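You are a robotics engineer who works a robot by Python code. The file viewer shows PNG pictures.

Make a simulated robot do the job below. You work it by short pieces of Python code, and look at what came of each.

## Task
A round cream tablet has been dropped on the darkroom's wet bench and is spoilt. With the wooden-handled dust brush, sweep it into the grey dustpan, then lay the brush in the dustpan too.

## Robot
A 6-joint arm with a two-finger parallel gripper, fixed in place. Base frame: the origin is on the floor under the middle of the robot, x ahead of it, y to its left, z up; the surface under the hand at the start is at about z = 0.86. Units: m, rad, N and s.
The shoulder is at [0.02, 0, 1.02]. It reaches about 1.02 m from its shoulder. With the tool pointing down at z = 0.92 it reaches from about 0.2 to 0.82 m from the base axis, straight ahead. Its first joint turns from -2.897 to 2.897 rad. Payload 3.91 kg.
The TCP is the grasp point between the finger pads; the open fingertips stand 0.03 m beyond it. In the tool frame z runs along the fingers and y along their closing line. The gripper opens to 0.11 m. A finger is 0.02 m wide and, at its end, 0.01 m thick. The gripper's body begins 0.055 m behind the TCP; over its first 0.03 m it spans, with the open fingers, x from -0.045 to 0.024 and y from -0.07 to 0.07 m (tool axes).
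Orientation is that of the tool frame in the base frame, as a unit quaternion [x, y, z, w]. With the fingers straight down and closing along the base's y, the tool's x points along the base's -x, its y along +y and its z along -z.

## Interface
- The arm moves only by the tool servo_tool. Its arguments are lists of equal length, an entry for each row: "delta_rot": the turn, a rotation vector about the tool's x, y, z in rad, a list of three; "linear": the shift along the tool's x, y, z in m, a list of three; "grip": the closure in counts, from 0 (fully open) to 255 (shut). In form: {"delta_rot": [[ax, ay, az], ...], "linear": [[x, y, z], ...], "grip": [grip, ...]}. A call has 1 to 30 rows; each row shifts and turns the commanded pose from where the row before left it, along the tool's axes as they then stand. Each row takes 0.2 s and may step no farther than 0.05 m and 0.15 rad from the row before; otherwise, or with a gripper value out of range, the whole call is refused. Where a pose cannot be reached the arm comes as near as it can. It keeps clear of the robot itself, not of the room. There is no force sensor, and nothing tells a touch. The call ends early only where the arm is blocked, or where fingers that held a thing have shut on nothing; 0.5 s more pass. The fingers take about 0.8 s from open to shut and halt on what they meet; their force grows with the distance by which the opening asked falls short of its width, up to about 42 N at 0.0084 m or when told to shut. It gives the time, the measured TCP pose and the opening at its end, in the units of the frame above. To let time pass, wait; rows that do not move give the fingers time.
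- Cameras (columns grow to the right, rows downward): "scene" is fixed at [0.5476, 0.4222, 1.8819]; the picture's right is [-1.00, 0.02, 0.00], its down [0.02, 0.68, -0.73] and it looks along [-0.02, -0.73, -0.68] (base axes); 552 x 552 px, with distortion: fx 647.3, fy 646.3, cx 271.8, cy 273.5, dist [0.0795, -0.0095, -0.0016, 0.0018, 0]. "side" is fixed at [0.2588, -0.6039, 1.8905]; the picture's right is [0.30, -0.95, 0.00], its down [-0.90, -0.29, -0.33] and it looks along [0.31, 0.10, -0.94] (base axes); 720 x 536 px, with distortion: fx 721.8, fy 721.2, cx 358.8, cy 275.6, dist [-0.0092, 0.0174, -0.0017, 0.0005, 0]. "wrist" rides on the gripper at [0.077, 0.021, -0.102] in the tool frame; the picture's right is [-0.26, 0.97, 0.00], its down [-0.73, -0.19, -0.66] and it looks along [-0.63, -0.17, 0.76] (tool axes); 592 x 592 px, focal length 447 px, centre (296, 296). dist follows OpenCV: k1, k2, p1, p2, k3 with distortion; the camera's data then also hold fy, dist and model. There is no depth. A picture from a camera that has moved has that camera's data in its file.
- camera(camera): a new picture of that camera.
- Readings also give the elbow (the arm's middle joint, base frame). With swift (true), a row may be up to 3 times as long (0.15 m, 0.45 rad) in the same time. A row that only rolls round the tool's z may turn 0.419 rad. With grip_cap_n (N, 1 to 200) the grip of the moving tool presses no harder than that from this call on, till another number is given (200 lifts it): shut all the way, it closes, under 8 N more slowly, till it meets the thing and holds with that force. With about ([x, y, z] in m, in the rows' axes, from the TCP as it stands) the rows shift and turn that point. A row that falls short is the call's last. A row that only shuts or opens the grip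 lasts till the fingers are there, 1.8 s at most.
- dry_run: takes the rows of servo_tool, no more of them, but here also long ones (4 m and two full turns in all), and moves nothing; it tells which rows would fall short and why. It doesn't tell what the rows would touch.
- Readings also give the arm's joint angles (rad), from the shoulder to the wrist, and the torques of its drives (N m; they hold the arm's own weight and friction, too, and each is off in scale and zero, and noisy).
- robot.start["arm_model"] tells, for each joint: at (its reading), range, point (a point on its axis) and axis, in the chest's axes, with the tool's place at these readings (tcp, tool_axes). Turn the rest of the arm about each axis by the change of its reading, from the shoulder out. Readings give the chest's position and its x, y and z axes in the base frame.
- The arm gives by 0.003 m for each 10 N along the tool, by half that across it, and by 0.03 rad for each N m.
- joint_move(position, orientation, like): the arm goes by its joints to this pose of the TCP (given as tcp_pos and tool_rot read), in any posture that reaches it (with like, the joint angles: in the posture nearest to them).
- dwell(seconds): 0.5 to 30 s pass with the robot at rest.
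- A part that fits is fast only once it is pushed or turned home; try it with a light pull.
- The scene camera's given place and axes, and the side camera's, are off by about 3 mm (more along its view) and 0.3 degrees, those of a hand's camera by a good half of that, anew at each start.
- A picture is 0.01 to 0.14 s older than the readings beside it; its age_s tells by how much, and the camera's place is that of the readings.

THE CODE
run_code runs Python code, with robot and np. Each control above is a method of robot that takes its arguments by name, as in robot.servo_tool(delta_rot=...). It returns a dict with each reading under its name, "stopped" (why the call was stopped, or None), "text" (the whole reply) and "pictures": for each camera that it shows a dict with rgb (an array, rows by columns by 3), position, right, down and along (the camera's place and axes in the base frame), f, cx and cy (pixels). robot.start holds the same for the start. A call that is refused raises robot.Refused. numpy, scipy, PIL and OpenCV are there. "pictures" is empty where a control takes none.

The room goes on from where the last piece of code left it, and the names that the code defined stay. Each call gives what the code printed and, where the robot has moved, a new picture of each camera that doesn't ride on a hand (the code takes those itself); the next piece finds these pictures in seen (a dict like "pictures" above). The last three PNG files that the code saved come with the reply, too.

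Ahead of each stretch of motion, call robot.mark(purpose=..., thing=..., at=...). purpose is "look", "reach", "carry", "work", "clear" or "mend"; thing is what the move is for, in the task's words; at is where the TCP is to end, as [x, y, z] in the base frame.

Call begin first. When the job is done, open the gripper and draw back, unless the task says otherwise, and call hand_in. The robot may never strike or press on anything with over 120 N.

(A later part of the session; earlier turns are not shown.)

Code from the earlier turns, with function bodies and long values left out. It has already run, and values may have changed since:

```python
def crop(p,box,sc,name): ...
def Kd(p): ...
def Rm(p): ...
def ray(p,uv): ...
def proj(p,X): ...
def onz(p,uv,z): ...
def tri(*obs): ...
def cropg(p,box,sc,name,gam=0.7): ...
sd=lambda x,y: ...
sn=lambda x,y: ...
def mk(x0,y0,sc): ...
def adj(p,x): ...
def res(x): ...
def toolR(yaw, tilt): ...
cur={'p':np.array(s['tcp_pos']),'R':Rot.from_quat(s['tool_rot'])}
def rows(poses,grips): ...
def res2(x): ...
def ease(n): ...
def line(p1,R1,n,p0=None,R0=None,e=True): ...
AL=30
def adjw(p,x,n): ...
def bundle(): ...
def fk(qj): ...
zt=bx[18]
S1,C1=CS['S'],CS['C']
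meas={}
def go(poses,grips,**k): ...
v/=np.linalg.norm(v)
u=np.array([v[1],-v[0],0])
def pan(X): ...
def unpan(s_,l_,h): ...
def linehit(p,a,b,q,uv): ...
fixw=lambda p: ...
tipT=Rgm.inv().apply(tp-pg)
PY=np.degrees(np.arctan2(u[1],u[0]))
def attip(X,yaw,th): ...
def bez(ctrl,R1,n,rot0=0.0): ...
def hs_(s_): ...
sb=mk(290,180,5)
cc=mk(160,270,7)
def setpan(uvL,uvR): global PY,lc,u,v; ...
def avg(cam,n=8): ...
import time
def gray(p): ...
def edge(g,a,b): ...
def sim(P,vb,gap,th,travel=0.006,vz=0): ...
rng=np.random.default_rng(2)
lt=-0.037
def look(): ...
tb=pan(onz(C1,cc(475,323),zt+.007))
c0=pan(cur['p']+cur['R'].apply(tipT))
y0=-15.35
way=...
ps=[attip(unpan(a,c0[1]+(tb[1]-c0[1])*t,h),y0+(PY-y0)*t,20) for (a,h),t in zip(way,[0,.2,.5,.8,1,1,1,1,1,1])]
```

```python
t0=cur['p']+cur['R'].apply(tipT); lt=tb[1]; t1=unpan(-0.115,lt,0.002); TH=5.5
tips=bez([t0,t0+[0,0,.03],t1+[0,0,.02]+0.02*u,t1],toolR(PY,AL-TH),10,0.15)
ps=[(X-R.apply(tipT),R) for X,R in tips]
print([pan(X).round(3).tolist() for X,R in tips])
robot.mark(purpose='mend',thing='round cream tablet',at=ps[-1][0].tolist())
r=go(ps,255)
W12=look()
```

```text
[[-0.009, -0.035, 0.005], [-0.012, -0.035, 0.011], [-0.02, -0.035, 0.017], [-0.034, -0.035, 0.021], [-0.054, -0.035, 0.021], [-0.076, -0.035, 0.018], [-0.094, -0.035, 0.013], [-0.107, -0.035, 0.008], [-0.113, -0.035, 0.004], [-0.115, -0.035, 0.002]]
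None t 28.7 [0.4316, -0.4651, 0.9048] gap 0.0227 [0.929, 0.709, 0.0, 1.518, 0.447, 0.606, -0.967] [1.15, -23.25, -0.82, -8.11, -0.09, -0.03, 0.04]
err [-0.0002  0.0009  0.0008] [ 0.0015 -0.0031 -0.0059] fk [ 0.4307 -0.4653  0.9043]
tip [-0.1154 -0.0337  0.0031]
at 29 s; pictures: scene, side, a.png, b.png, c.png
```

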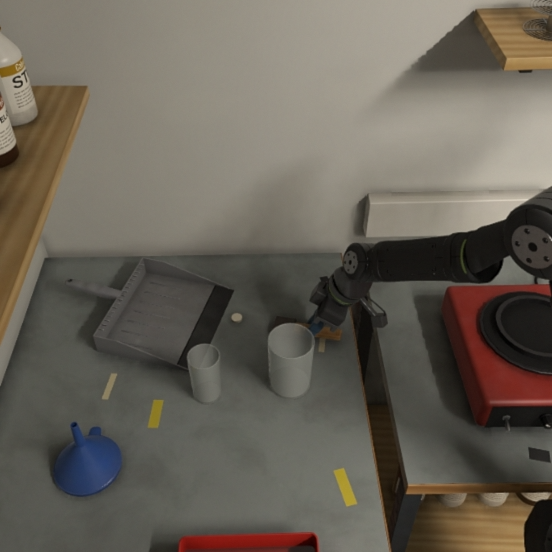

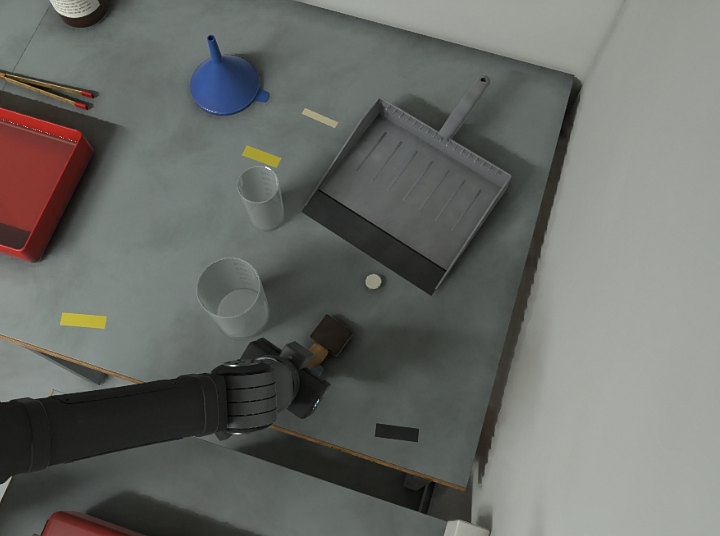

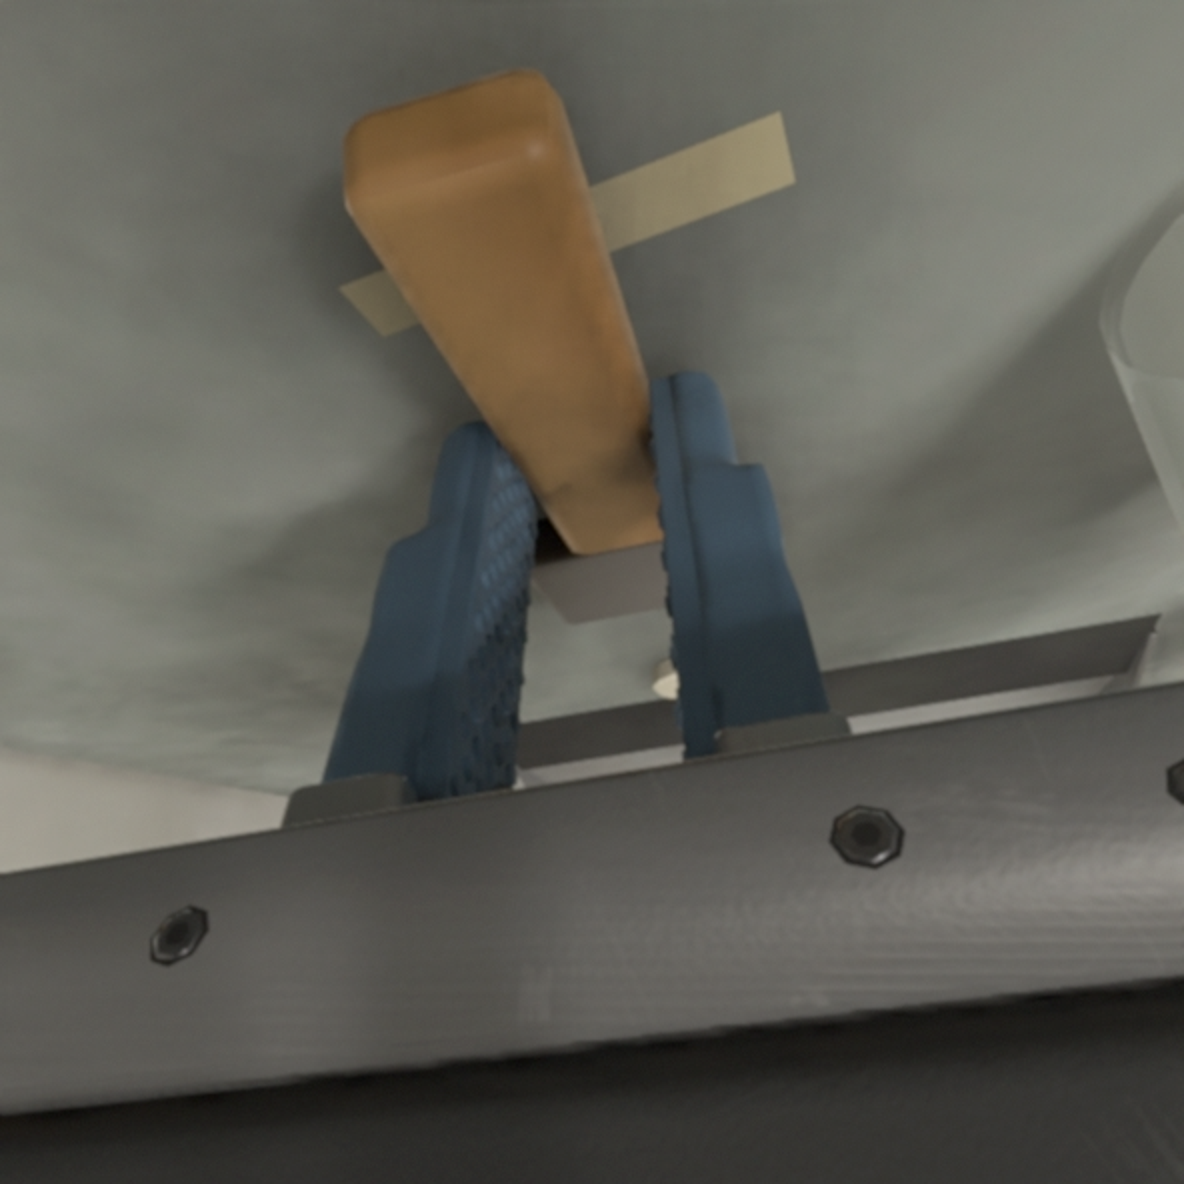

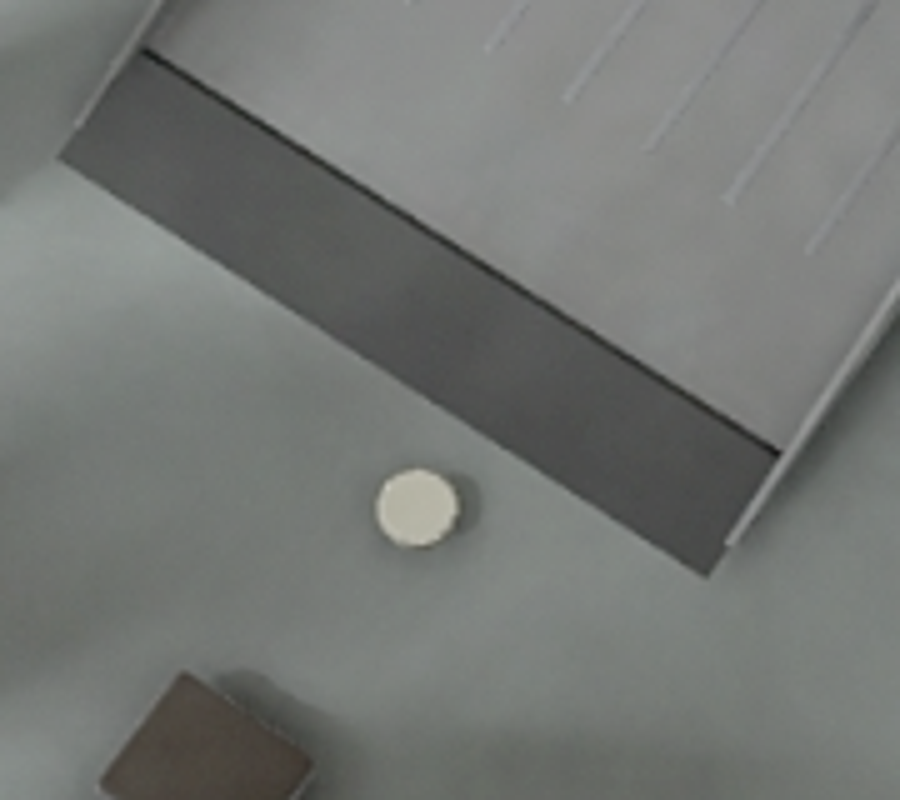

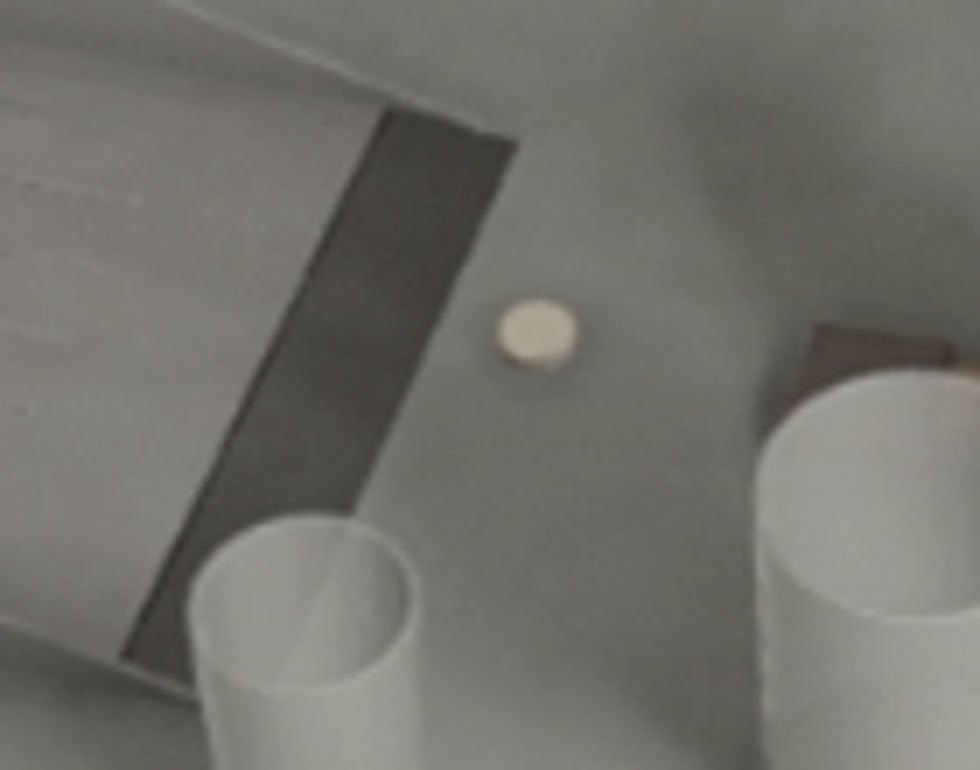

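```python
tb=pan(onz(S1,sb(418,507),zt+.007)); print(tb); lt=tb[1]
ps=[attip(unpan(-0.076,lt,0.0026),PY,TH),attip(unpan(0.018,lt,0.0042),PY,TH)]
robot.mark(purpose='work',thing='round cream tablet',at=ps[-1][0].tolist())
r=go(ps,255,swift=True)
W13=look()
```

```text
[-0.0329 -0.0375  0.007 ]
None t 29.6 [0.5596, -0.5041, 0.9093] gap 0.0227 [0.808, 0.92, 0.0, 1.107, 0.302, 0.756, -0.7] [1.8, -29.07, -1.14, -8.94, 0.02, -0.32, -0.02]
err [0.0014 0.0035 0.0031] [ 0.0011 -0.0027 -0.0081] fk [ 0.5592 -0.5036  0.9089]
tip [ 0.0184 -0.0333  0.0076]
at 30 s; pictures: scene, side, a.png, b.png, c.png
```

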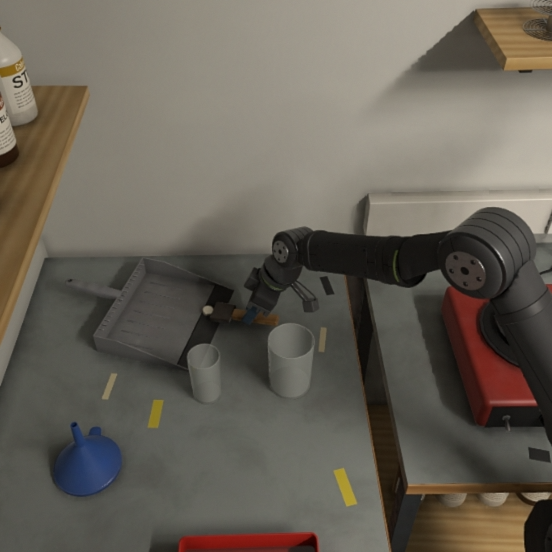

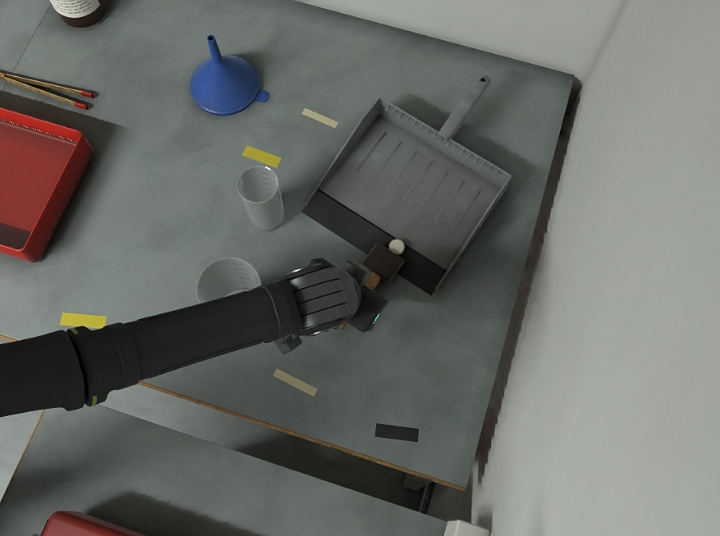

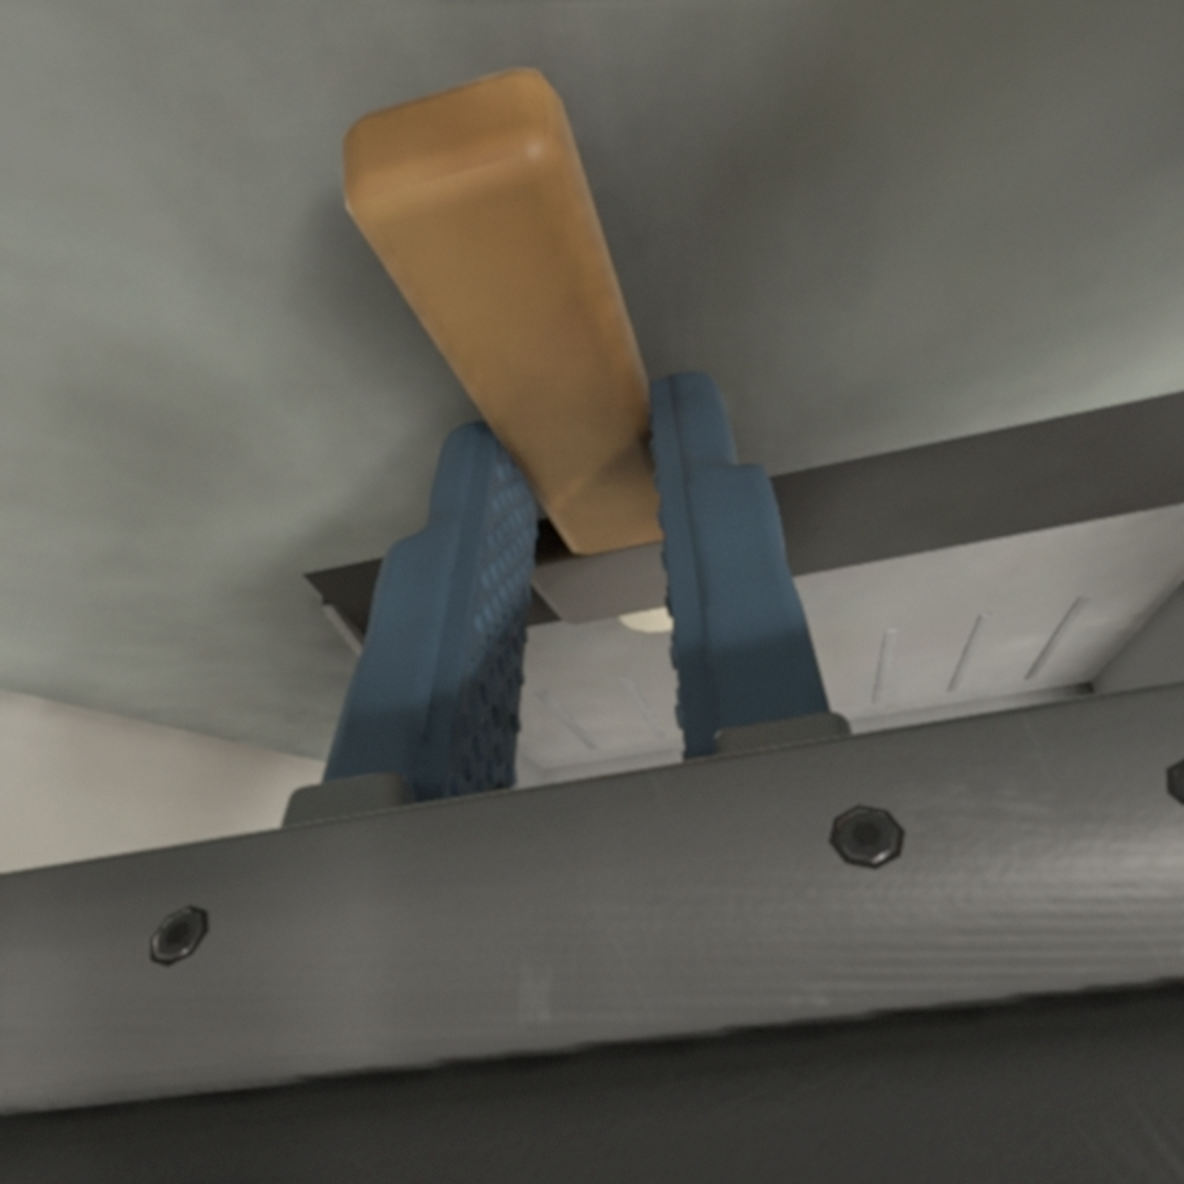

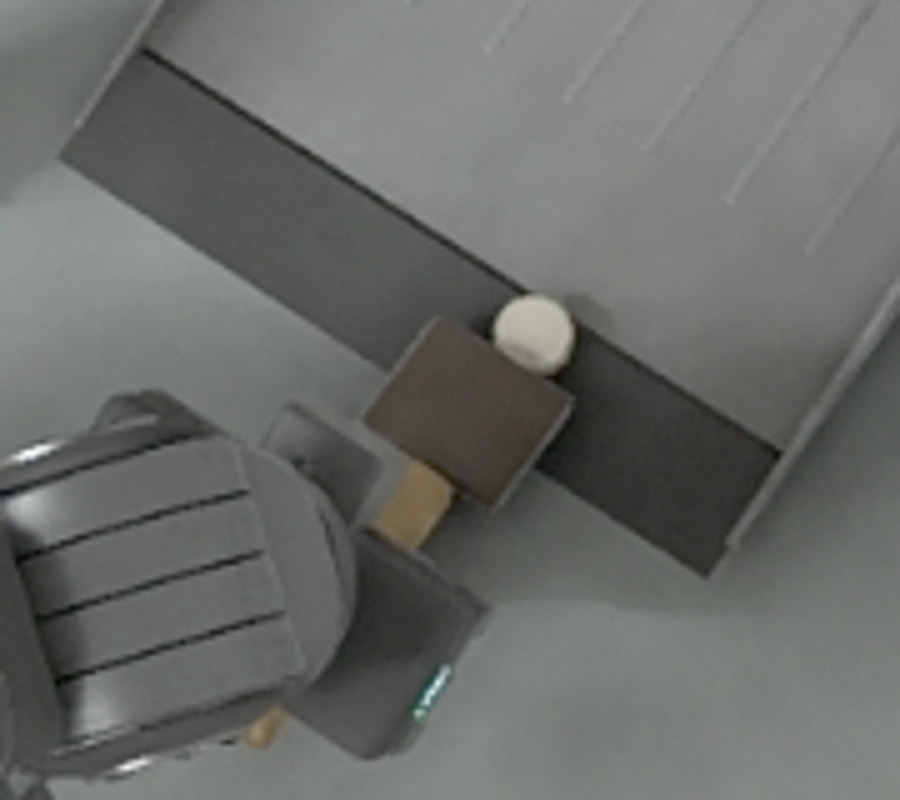

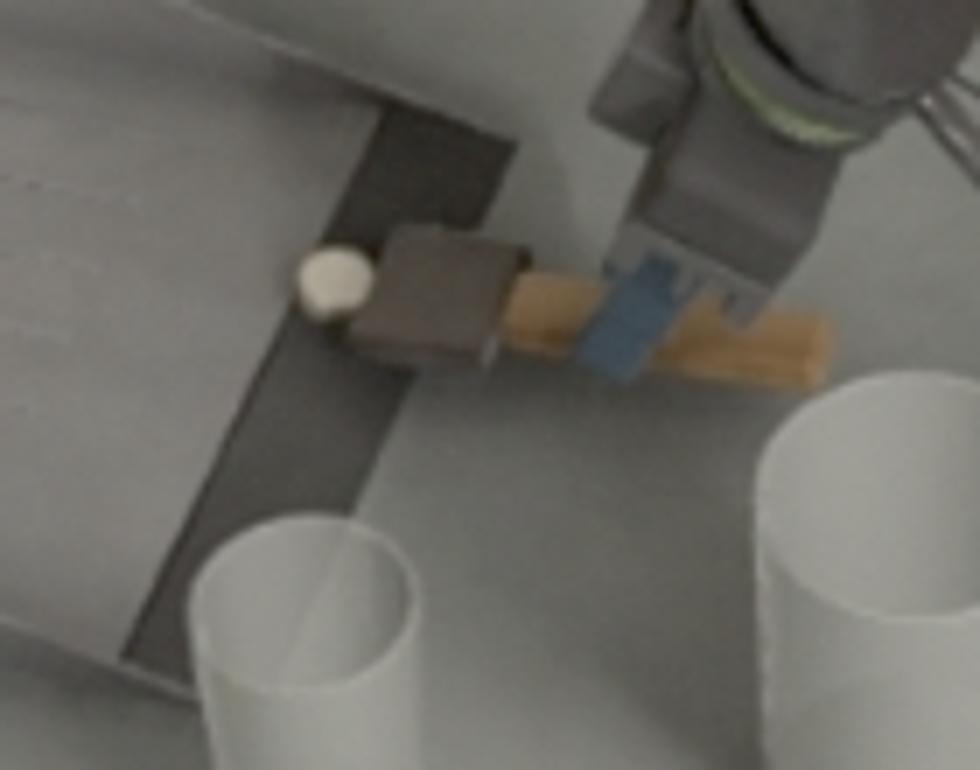

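```python
tb=pan(onz(S1,sb(535,333),zt+.011)); print(tb)
way=[(0.023,0.0048),(0.031,0.0060),(0.040,0.0072),(0.048,0.0066),(0.056,0.0054),(0.065,0.005),(0.073,0.005),(0.078,0.005),(0.080,0.005)]
ps=[attip(unpan(a,lt-0.003*t,h),PY,5.5+6.5*t) for (a,h),t in zip(way,np.minimum(1,np.arange(1,10)/6))]
robot.mark(purpose='work',thing='round cream tablet',at=ps[-1][0].tolist())
r=go(ps,255)
W14=look()
```

```text
[ 0.0319 -0.0359  0.011 ]
None t 31.7 [0.6211, -0.5288, 0.9175] gap 0.0227 [0.757, 1.105, 0.0, 0.705, 0.164, 1.054, -0.527] [1.32, -32.36, -1.27, -9.77, -0.21, -0.23, 0.08]
err [-0.0004  0.0013  0.0008] [-0.006  -0.0039 -0.0058] fk [ 0.6215 -0.5283  0.9167]
tip [ 0.0795 -0.0386  0.0062]
at 32 s; pictures: scene, side, a.png, b.png, c.png
```

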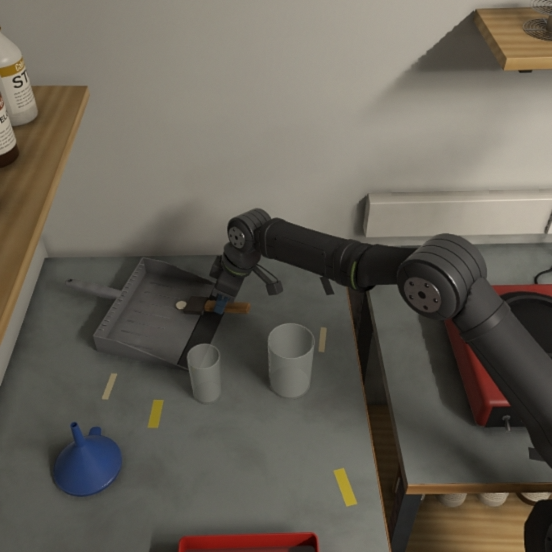

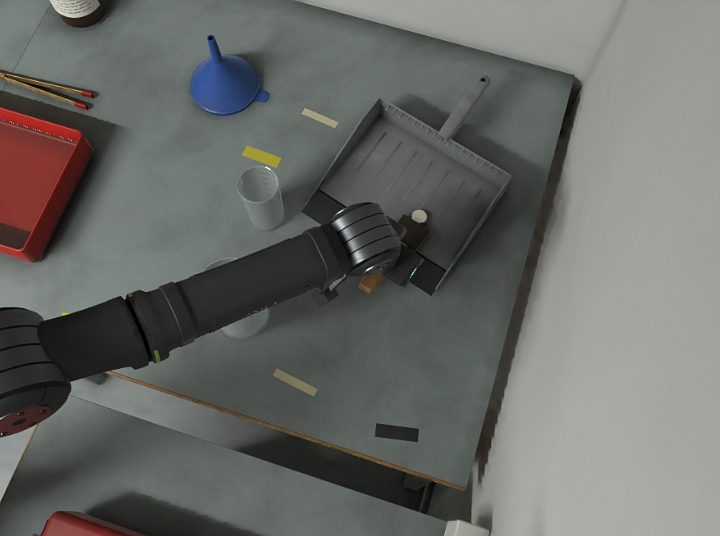

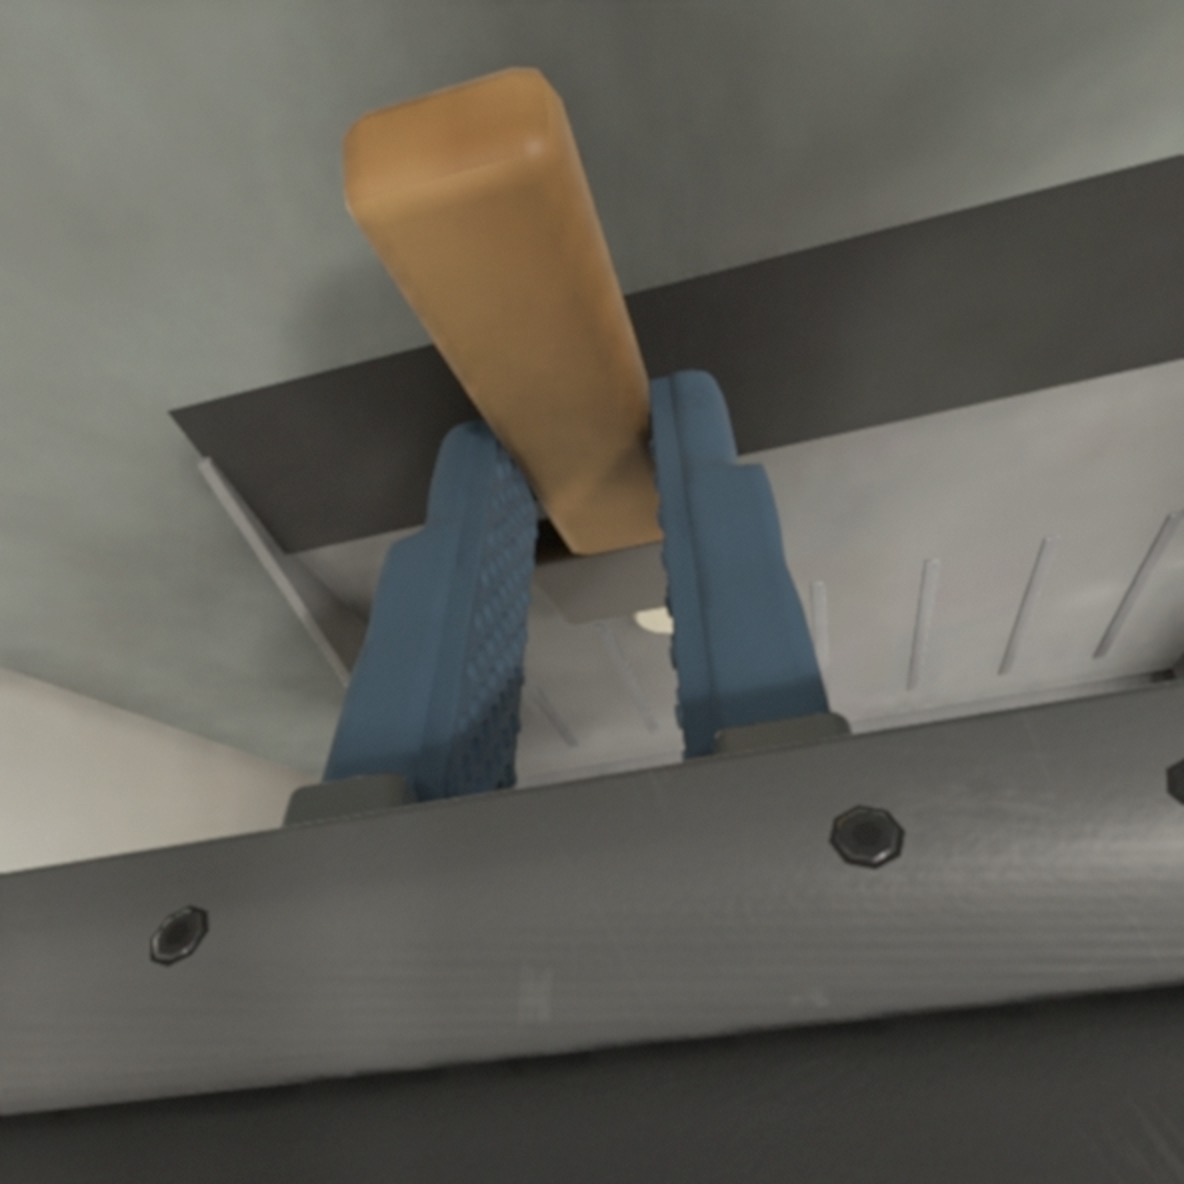

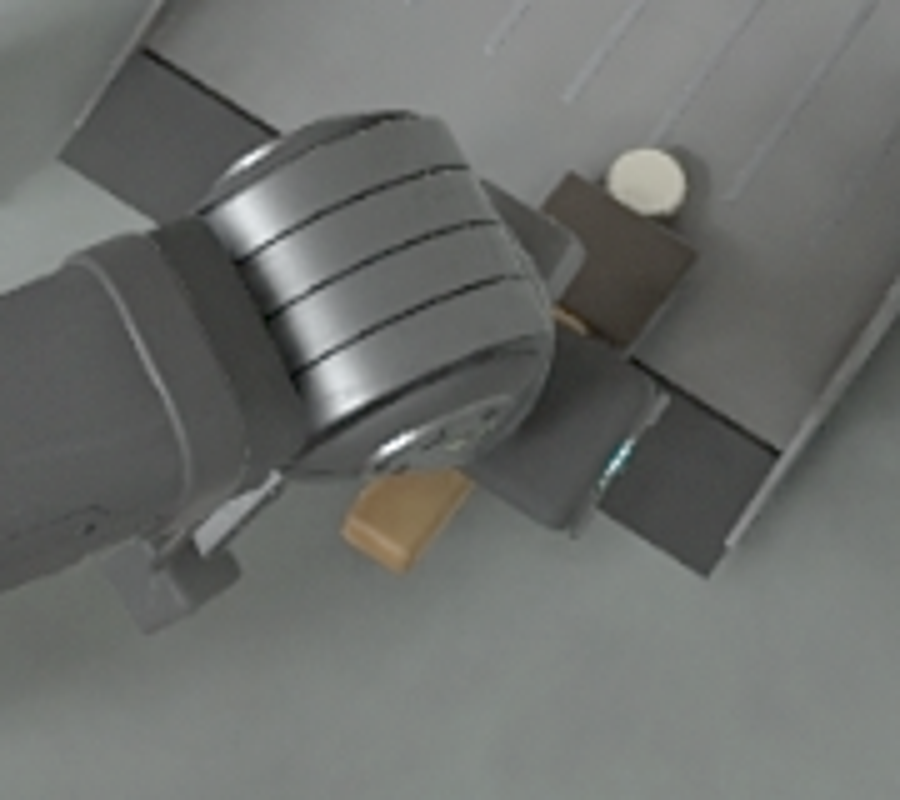

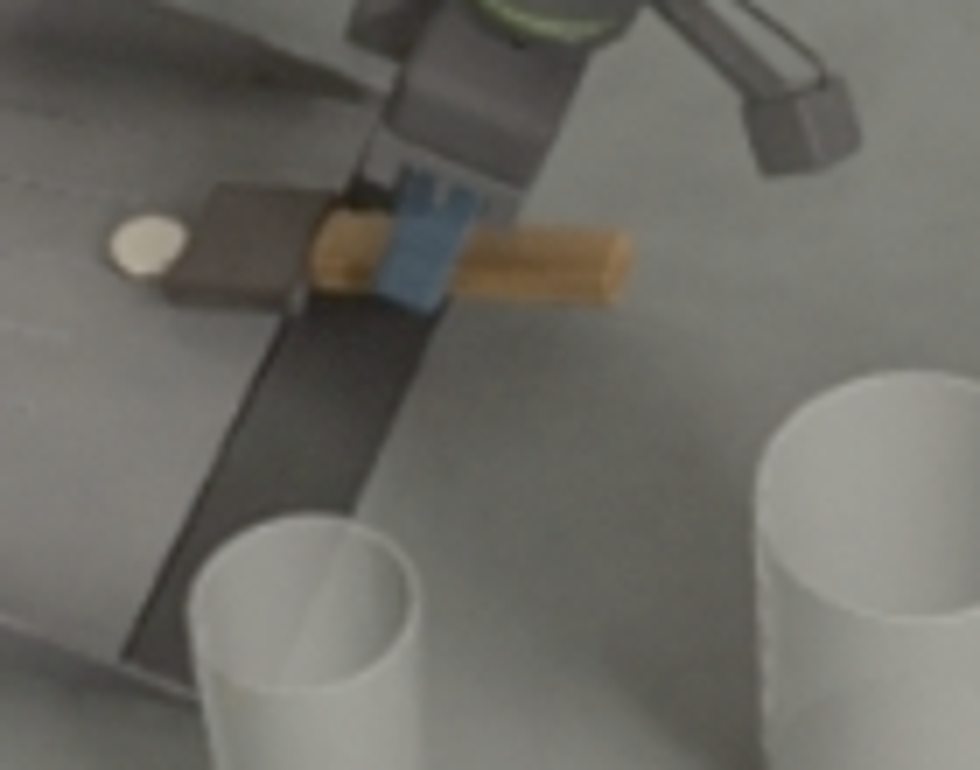

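```python
tb=pan(onz(S1,sb(647,184),zt+.0105)); print(tb)
Rf=toolR(PY,29.2); pf=unpan(0.197,0.032,0)-Rf.apply(tipT); pf[2]=0.8975
t0=cur['p']+cur['R'].apply(tipT); t1=pf+Rf.apply(tipT)
tips=bez([t0,t0-0.02*u+[0,0,.03],t0+0.06*v+[0,0,.03],t1-0.012*u+[0,0,.022],t1+[0,0,.014],t1],Rf,15,0.05)
ps=[(X-R.apply(tipT),R) for X,R in tips]
for (X,R),(p,_) in zip(tips,ps): print(pan(X),round(np.linalg.norm(p-R.apply([0,0,.205])-[0.02,0,1.02]),3))
d=robot.dry_run(**rows(ps,255))['text']; print(d)
assert 'every row' in d
robot.mark(purpose='carry',thing='wooden-handled dust brush',at=pf.tolist())
r=go(ps,255)
w=robot.camera(camera='wrist')['pictures']['wrist']; cropg(w,(0,0,592,592),2,'a.png',0.8)
print('tip',pan(meas['p']+meas['R'].apply(tipT)))
cropg(robot.camera(camera='side')['pictures']['side'],(290,70,530,310),4,'b.png',0.6)
cropg(robot.camera(camera='scene')['pictures']['scene'],(80,240,250,380),6,'c.png',0.6)
```

```text
[ 0.0924 -0.0367  0.0105]
[ 0.0788 -0.0404  0.0069] 0.749
[ 0.0761 -0.0392  0.0116] 0.747
[ 0.0743 -0.0352  0.0176] 0.742
[ 0.0762 -0.0272  0.0231] 0.737
[ 0.0843 -0.0159  0.027 ] 0.736
[ 0.0995 -0.003   0.0286] 0.74
[0.1202 0.0092 0.0281] 0.75
[0.1431 0.019  0.0257] 0.762
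[0.1641 0.0257 0.0221] 0.774
[0.1801 0.0295 0.018 ] 0.783
[0.1901 0.0312 0.0136] 0.788
[0.1949 0.0318 0.0096] 0.788
[0.1966 0.032  0.0061] 0.787
[0.197  0.032  0.0038] 0.786
[0.197  0.032  0.0029] 0.785
every row is in reach
None t 35.0 [0.7458, -0.4912, 0.8986] gap 0.0227 [0.632, 1.271, 0.0, 0.464, 0.197, 0.935, -0.419] [1.4, -32.19, -0.99, -9.82, -0.28, -0.35, 0.03]
err [-0.001   0.0015  0.0011] [-0.0013  0.0048 -0.0048] fk [ 0.7457 -0.4914  0.8982]
tip [0.1954 0.0335 0.0035]
at 35 s; pictures: scene, side, a.png, b.png, c.png
```

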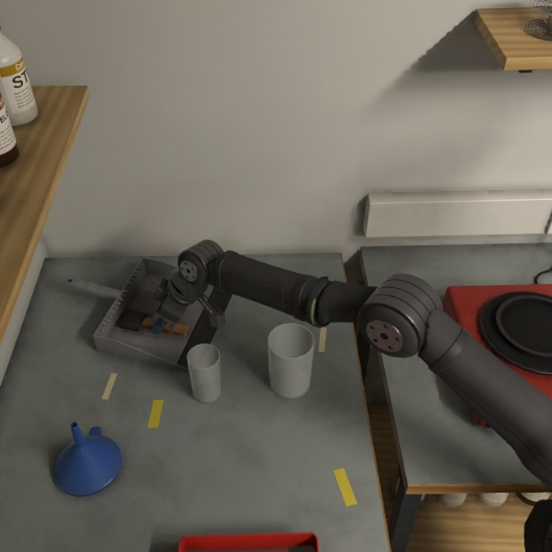

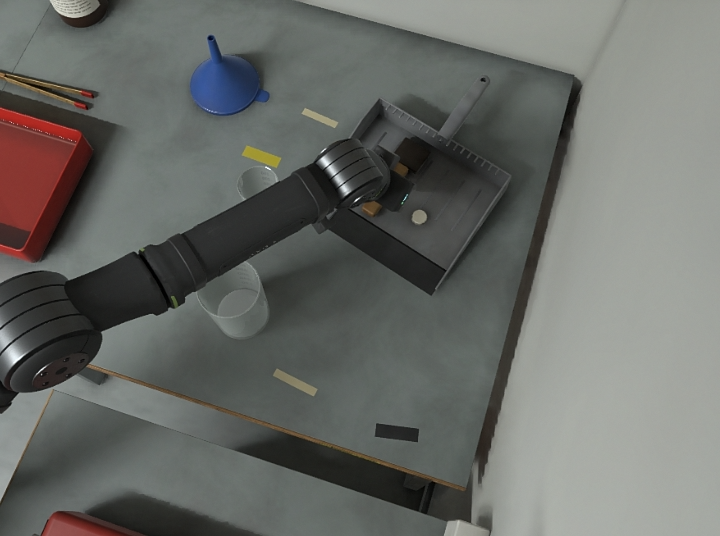

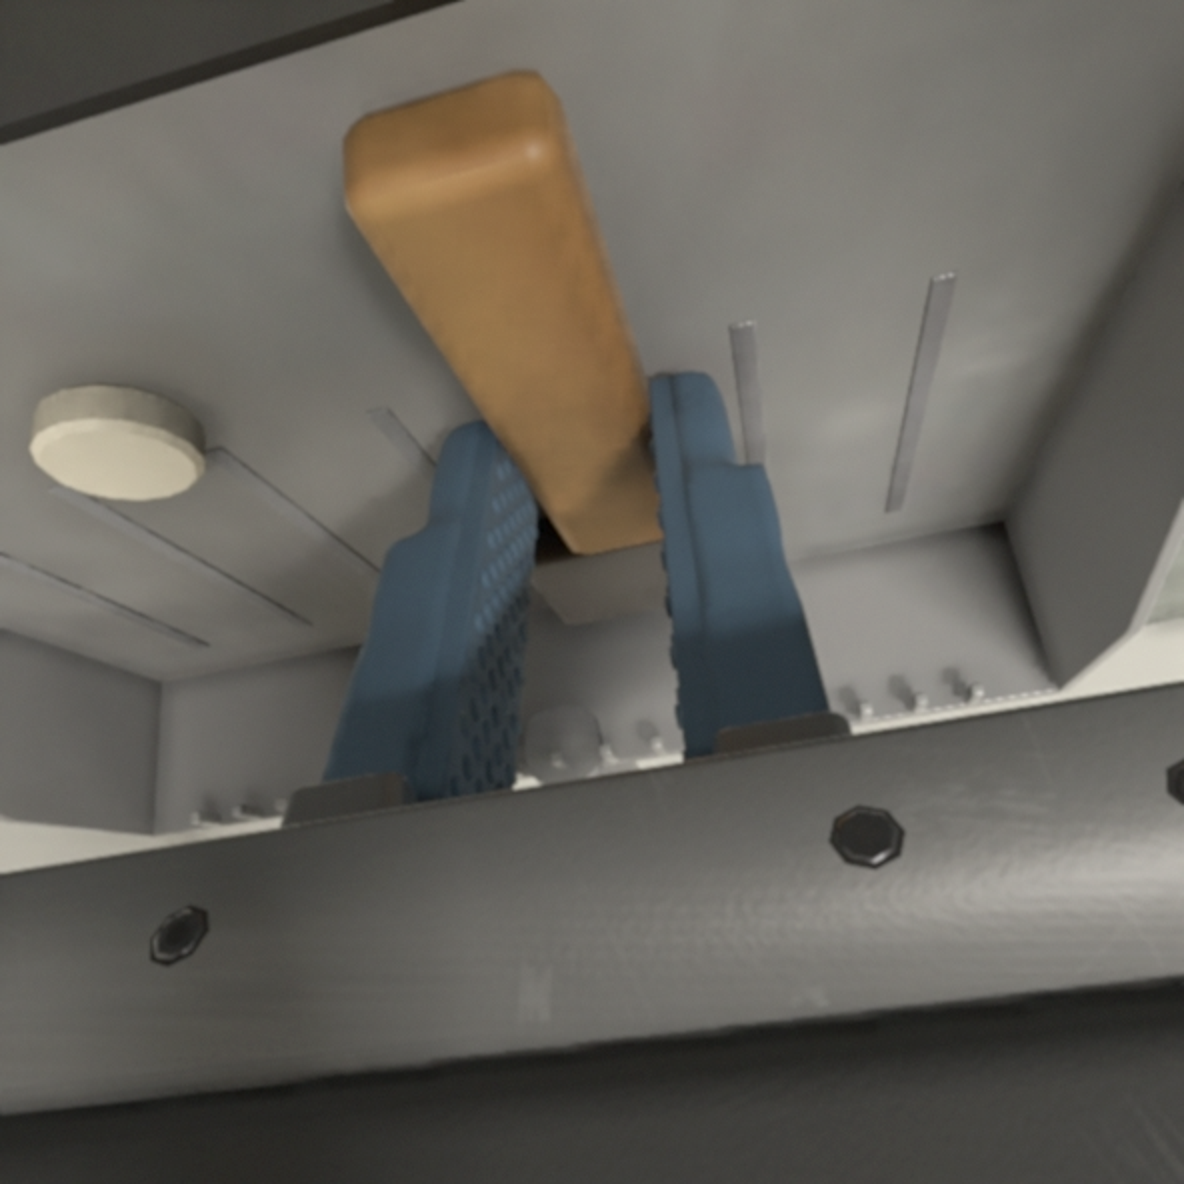

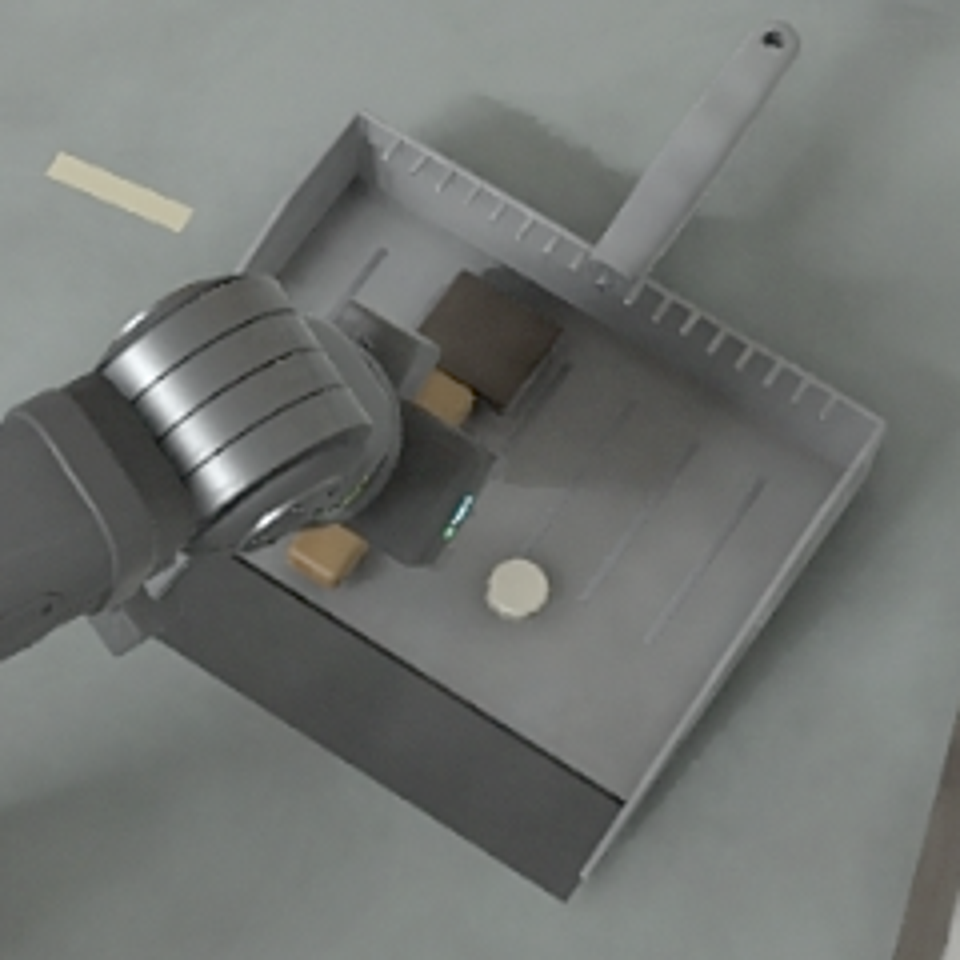

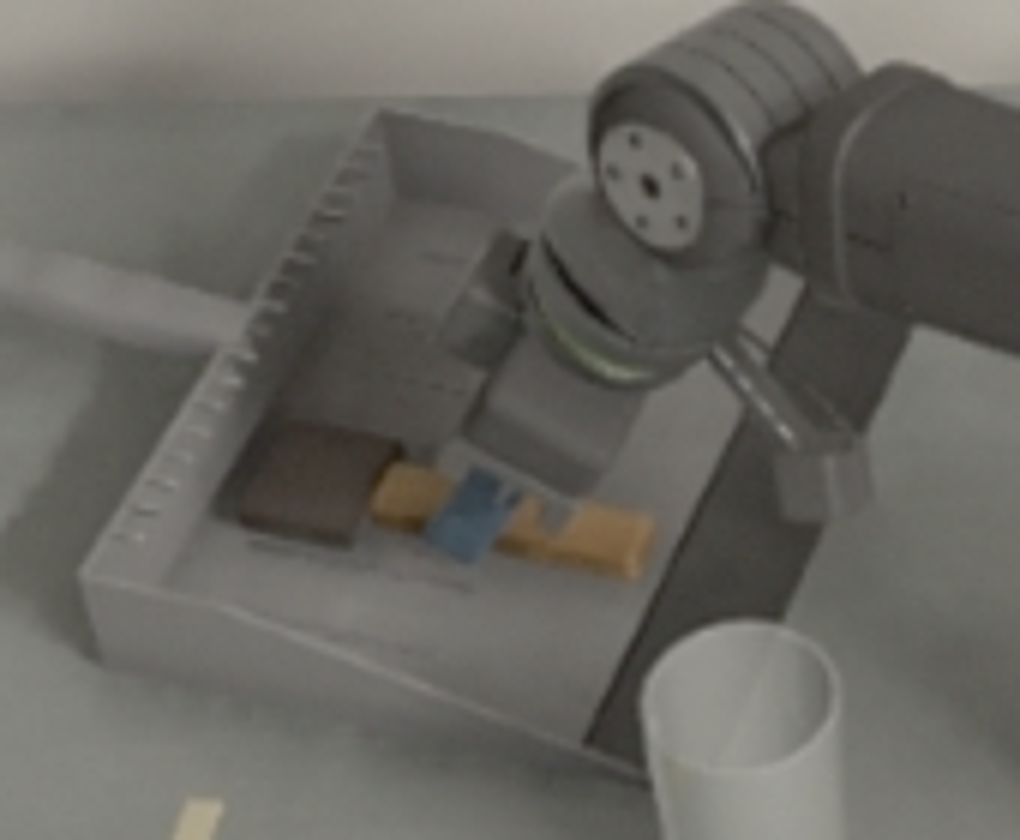

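```python
end=cur['p']-0.13*u-0.03*v+np.array([0,0,0.19])
robot.mark(purpose='clear',thing='wooden-handled dust brush',at=end.tolist())
r=go([(cur['p'],cur['R'])],135)
assert r['finger_gap']>0.045
a=cur['p'].copy()
ps=bez([a,a-0.025*u+[0,0,.08],end],cur['R'],10)
r=go(ps,[135]*4+[0]*6)
cropg(robot.camera(camera='side')['pictures']['side'],(290,70,530,310),4,'b.png',0.6)
cropg(robot.camera(camera='scene')['pictures']['scene'],(80,240,250,380),6,'c.png',0.6)
```

```text
None t 35.8 [0.7456, -0.4902, 0.898] gap 0.0514 [0.634, 1.267, 0.0, 0.475, 0.204, 0.923, -0.422] [1.46, -34.55, -0.95, -10.13, 0.0, -0.4, -0.01]
err [-0.0012  0.0025  0.0005] [ 0.0004 -0.0017 -0.0029] fk [ 0.7449 -0.492   0.8977]
None t 38.3 [0.613, -0.483, 1.088] gap 0.11 [0.738, 0.792, 0.0, 0.878, 0.248, 1.018, -0.527] [0.9, -27.18, -1.22, -10.49, -0.12, -0.32, 0.07]
err [-0.0008  0.0003  0.0005] [-0.0016 -0.0014 -0.0024] fk [ 0.6135 -0.4819  1.0879]
at 38 s; pictures: scene, side, b.png, c.png
```

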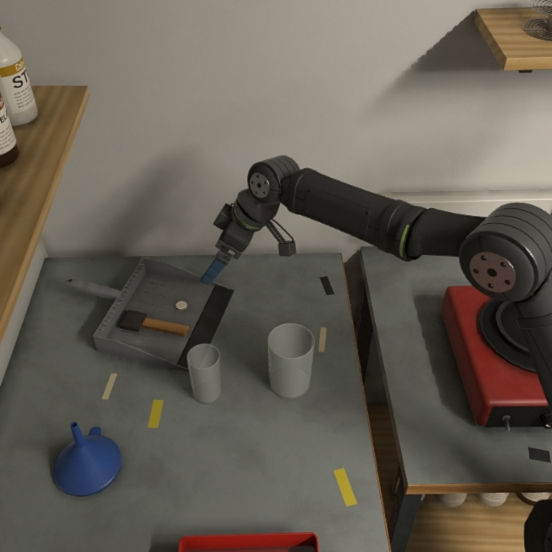

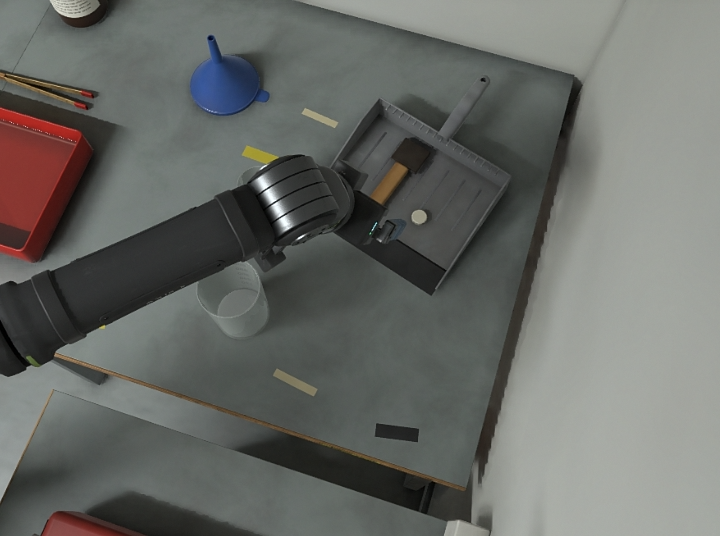

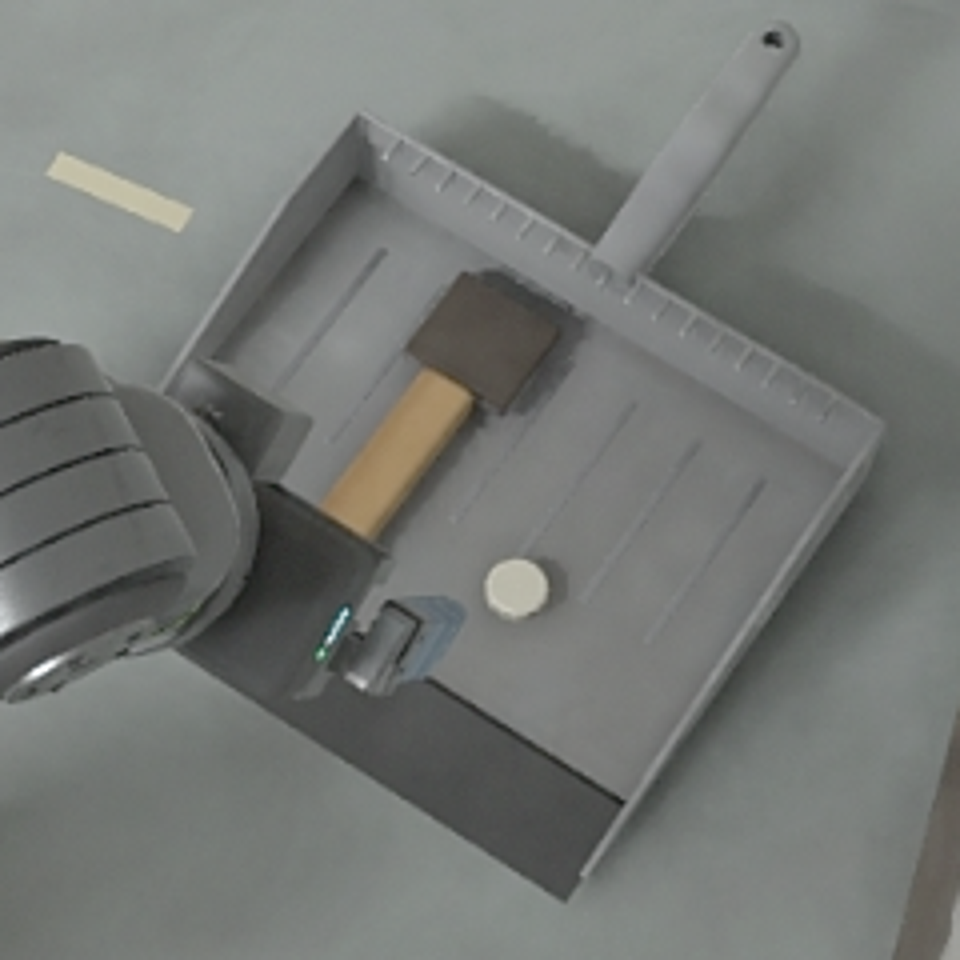

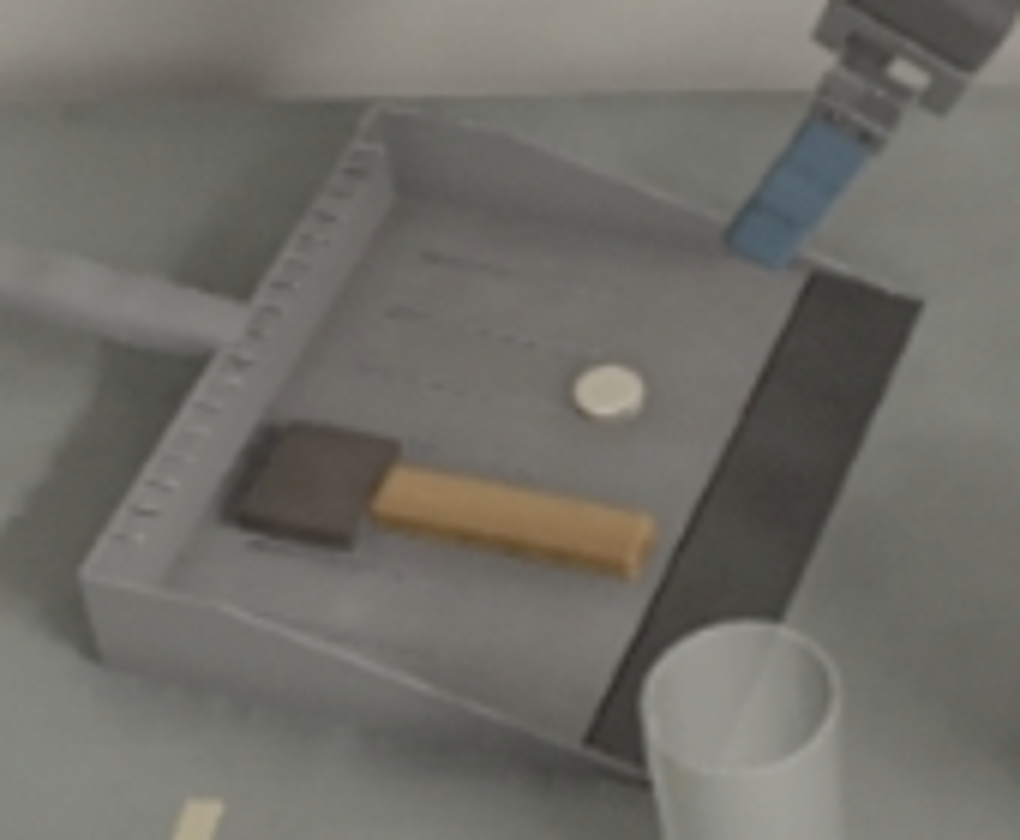

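Request:
hand_in()

```text
Handed in.
```

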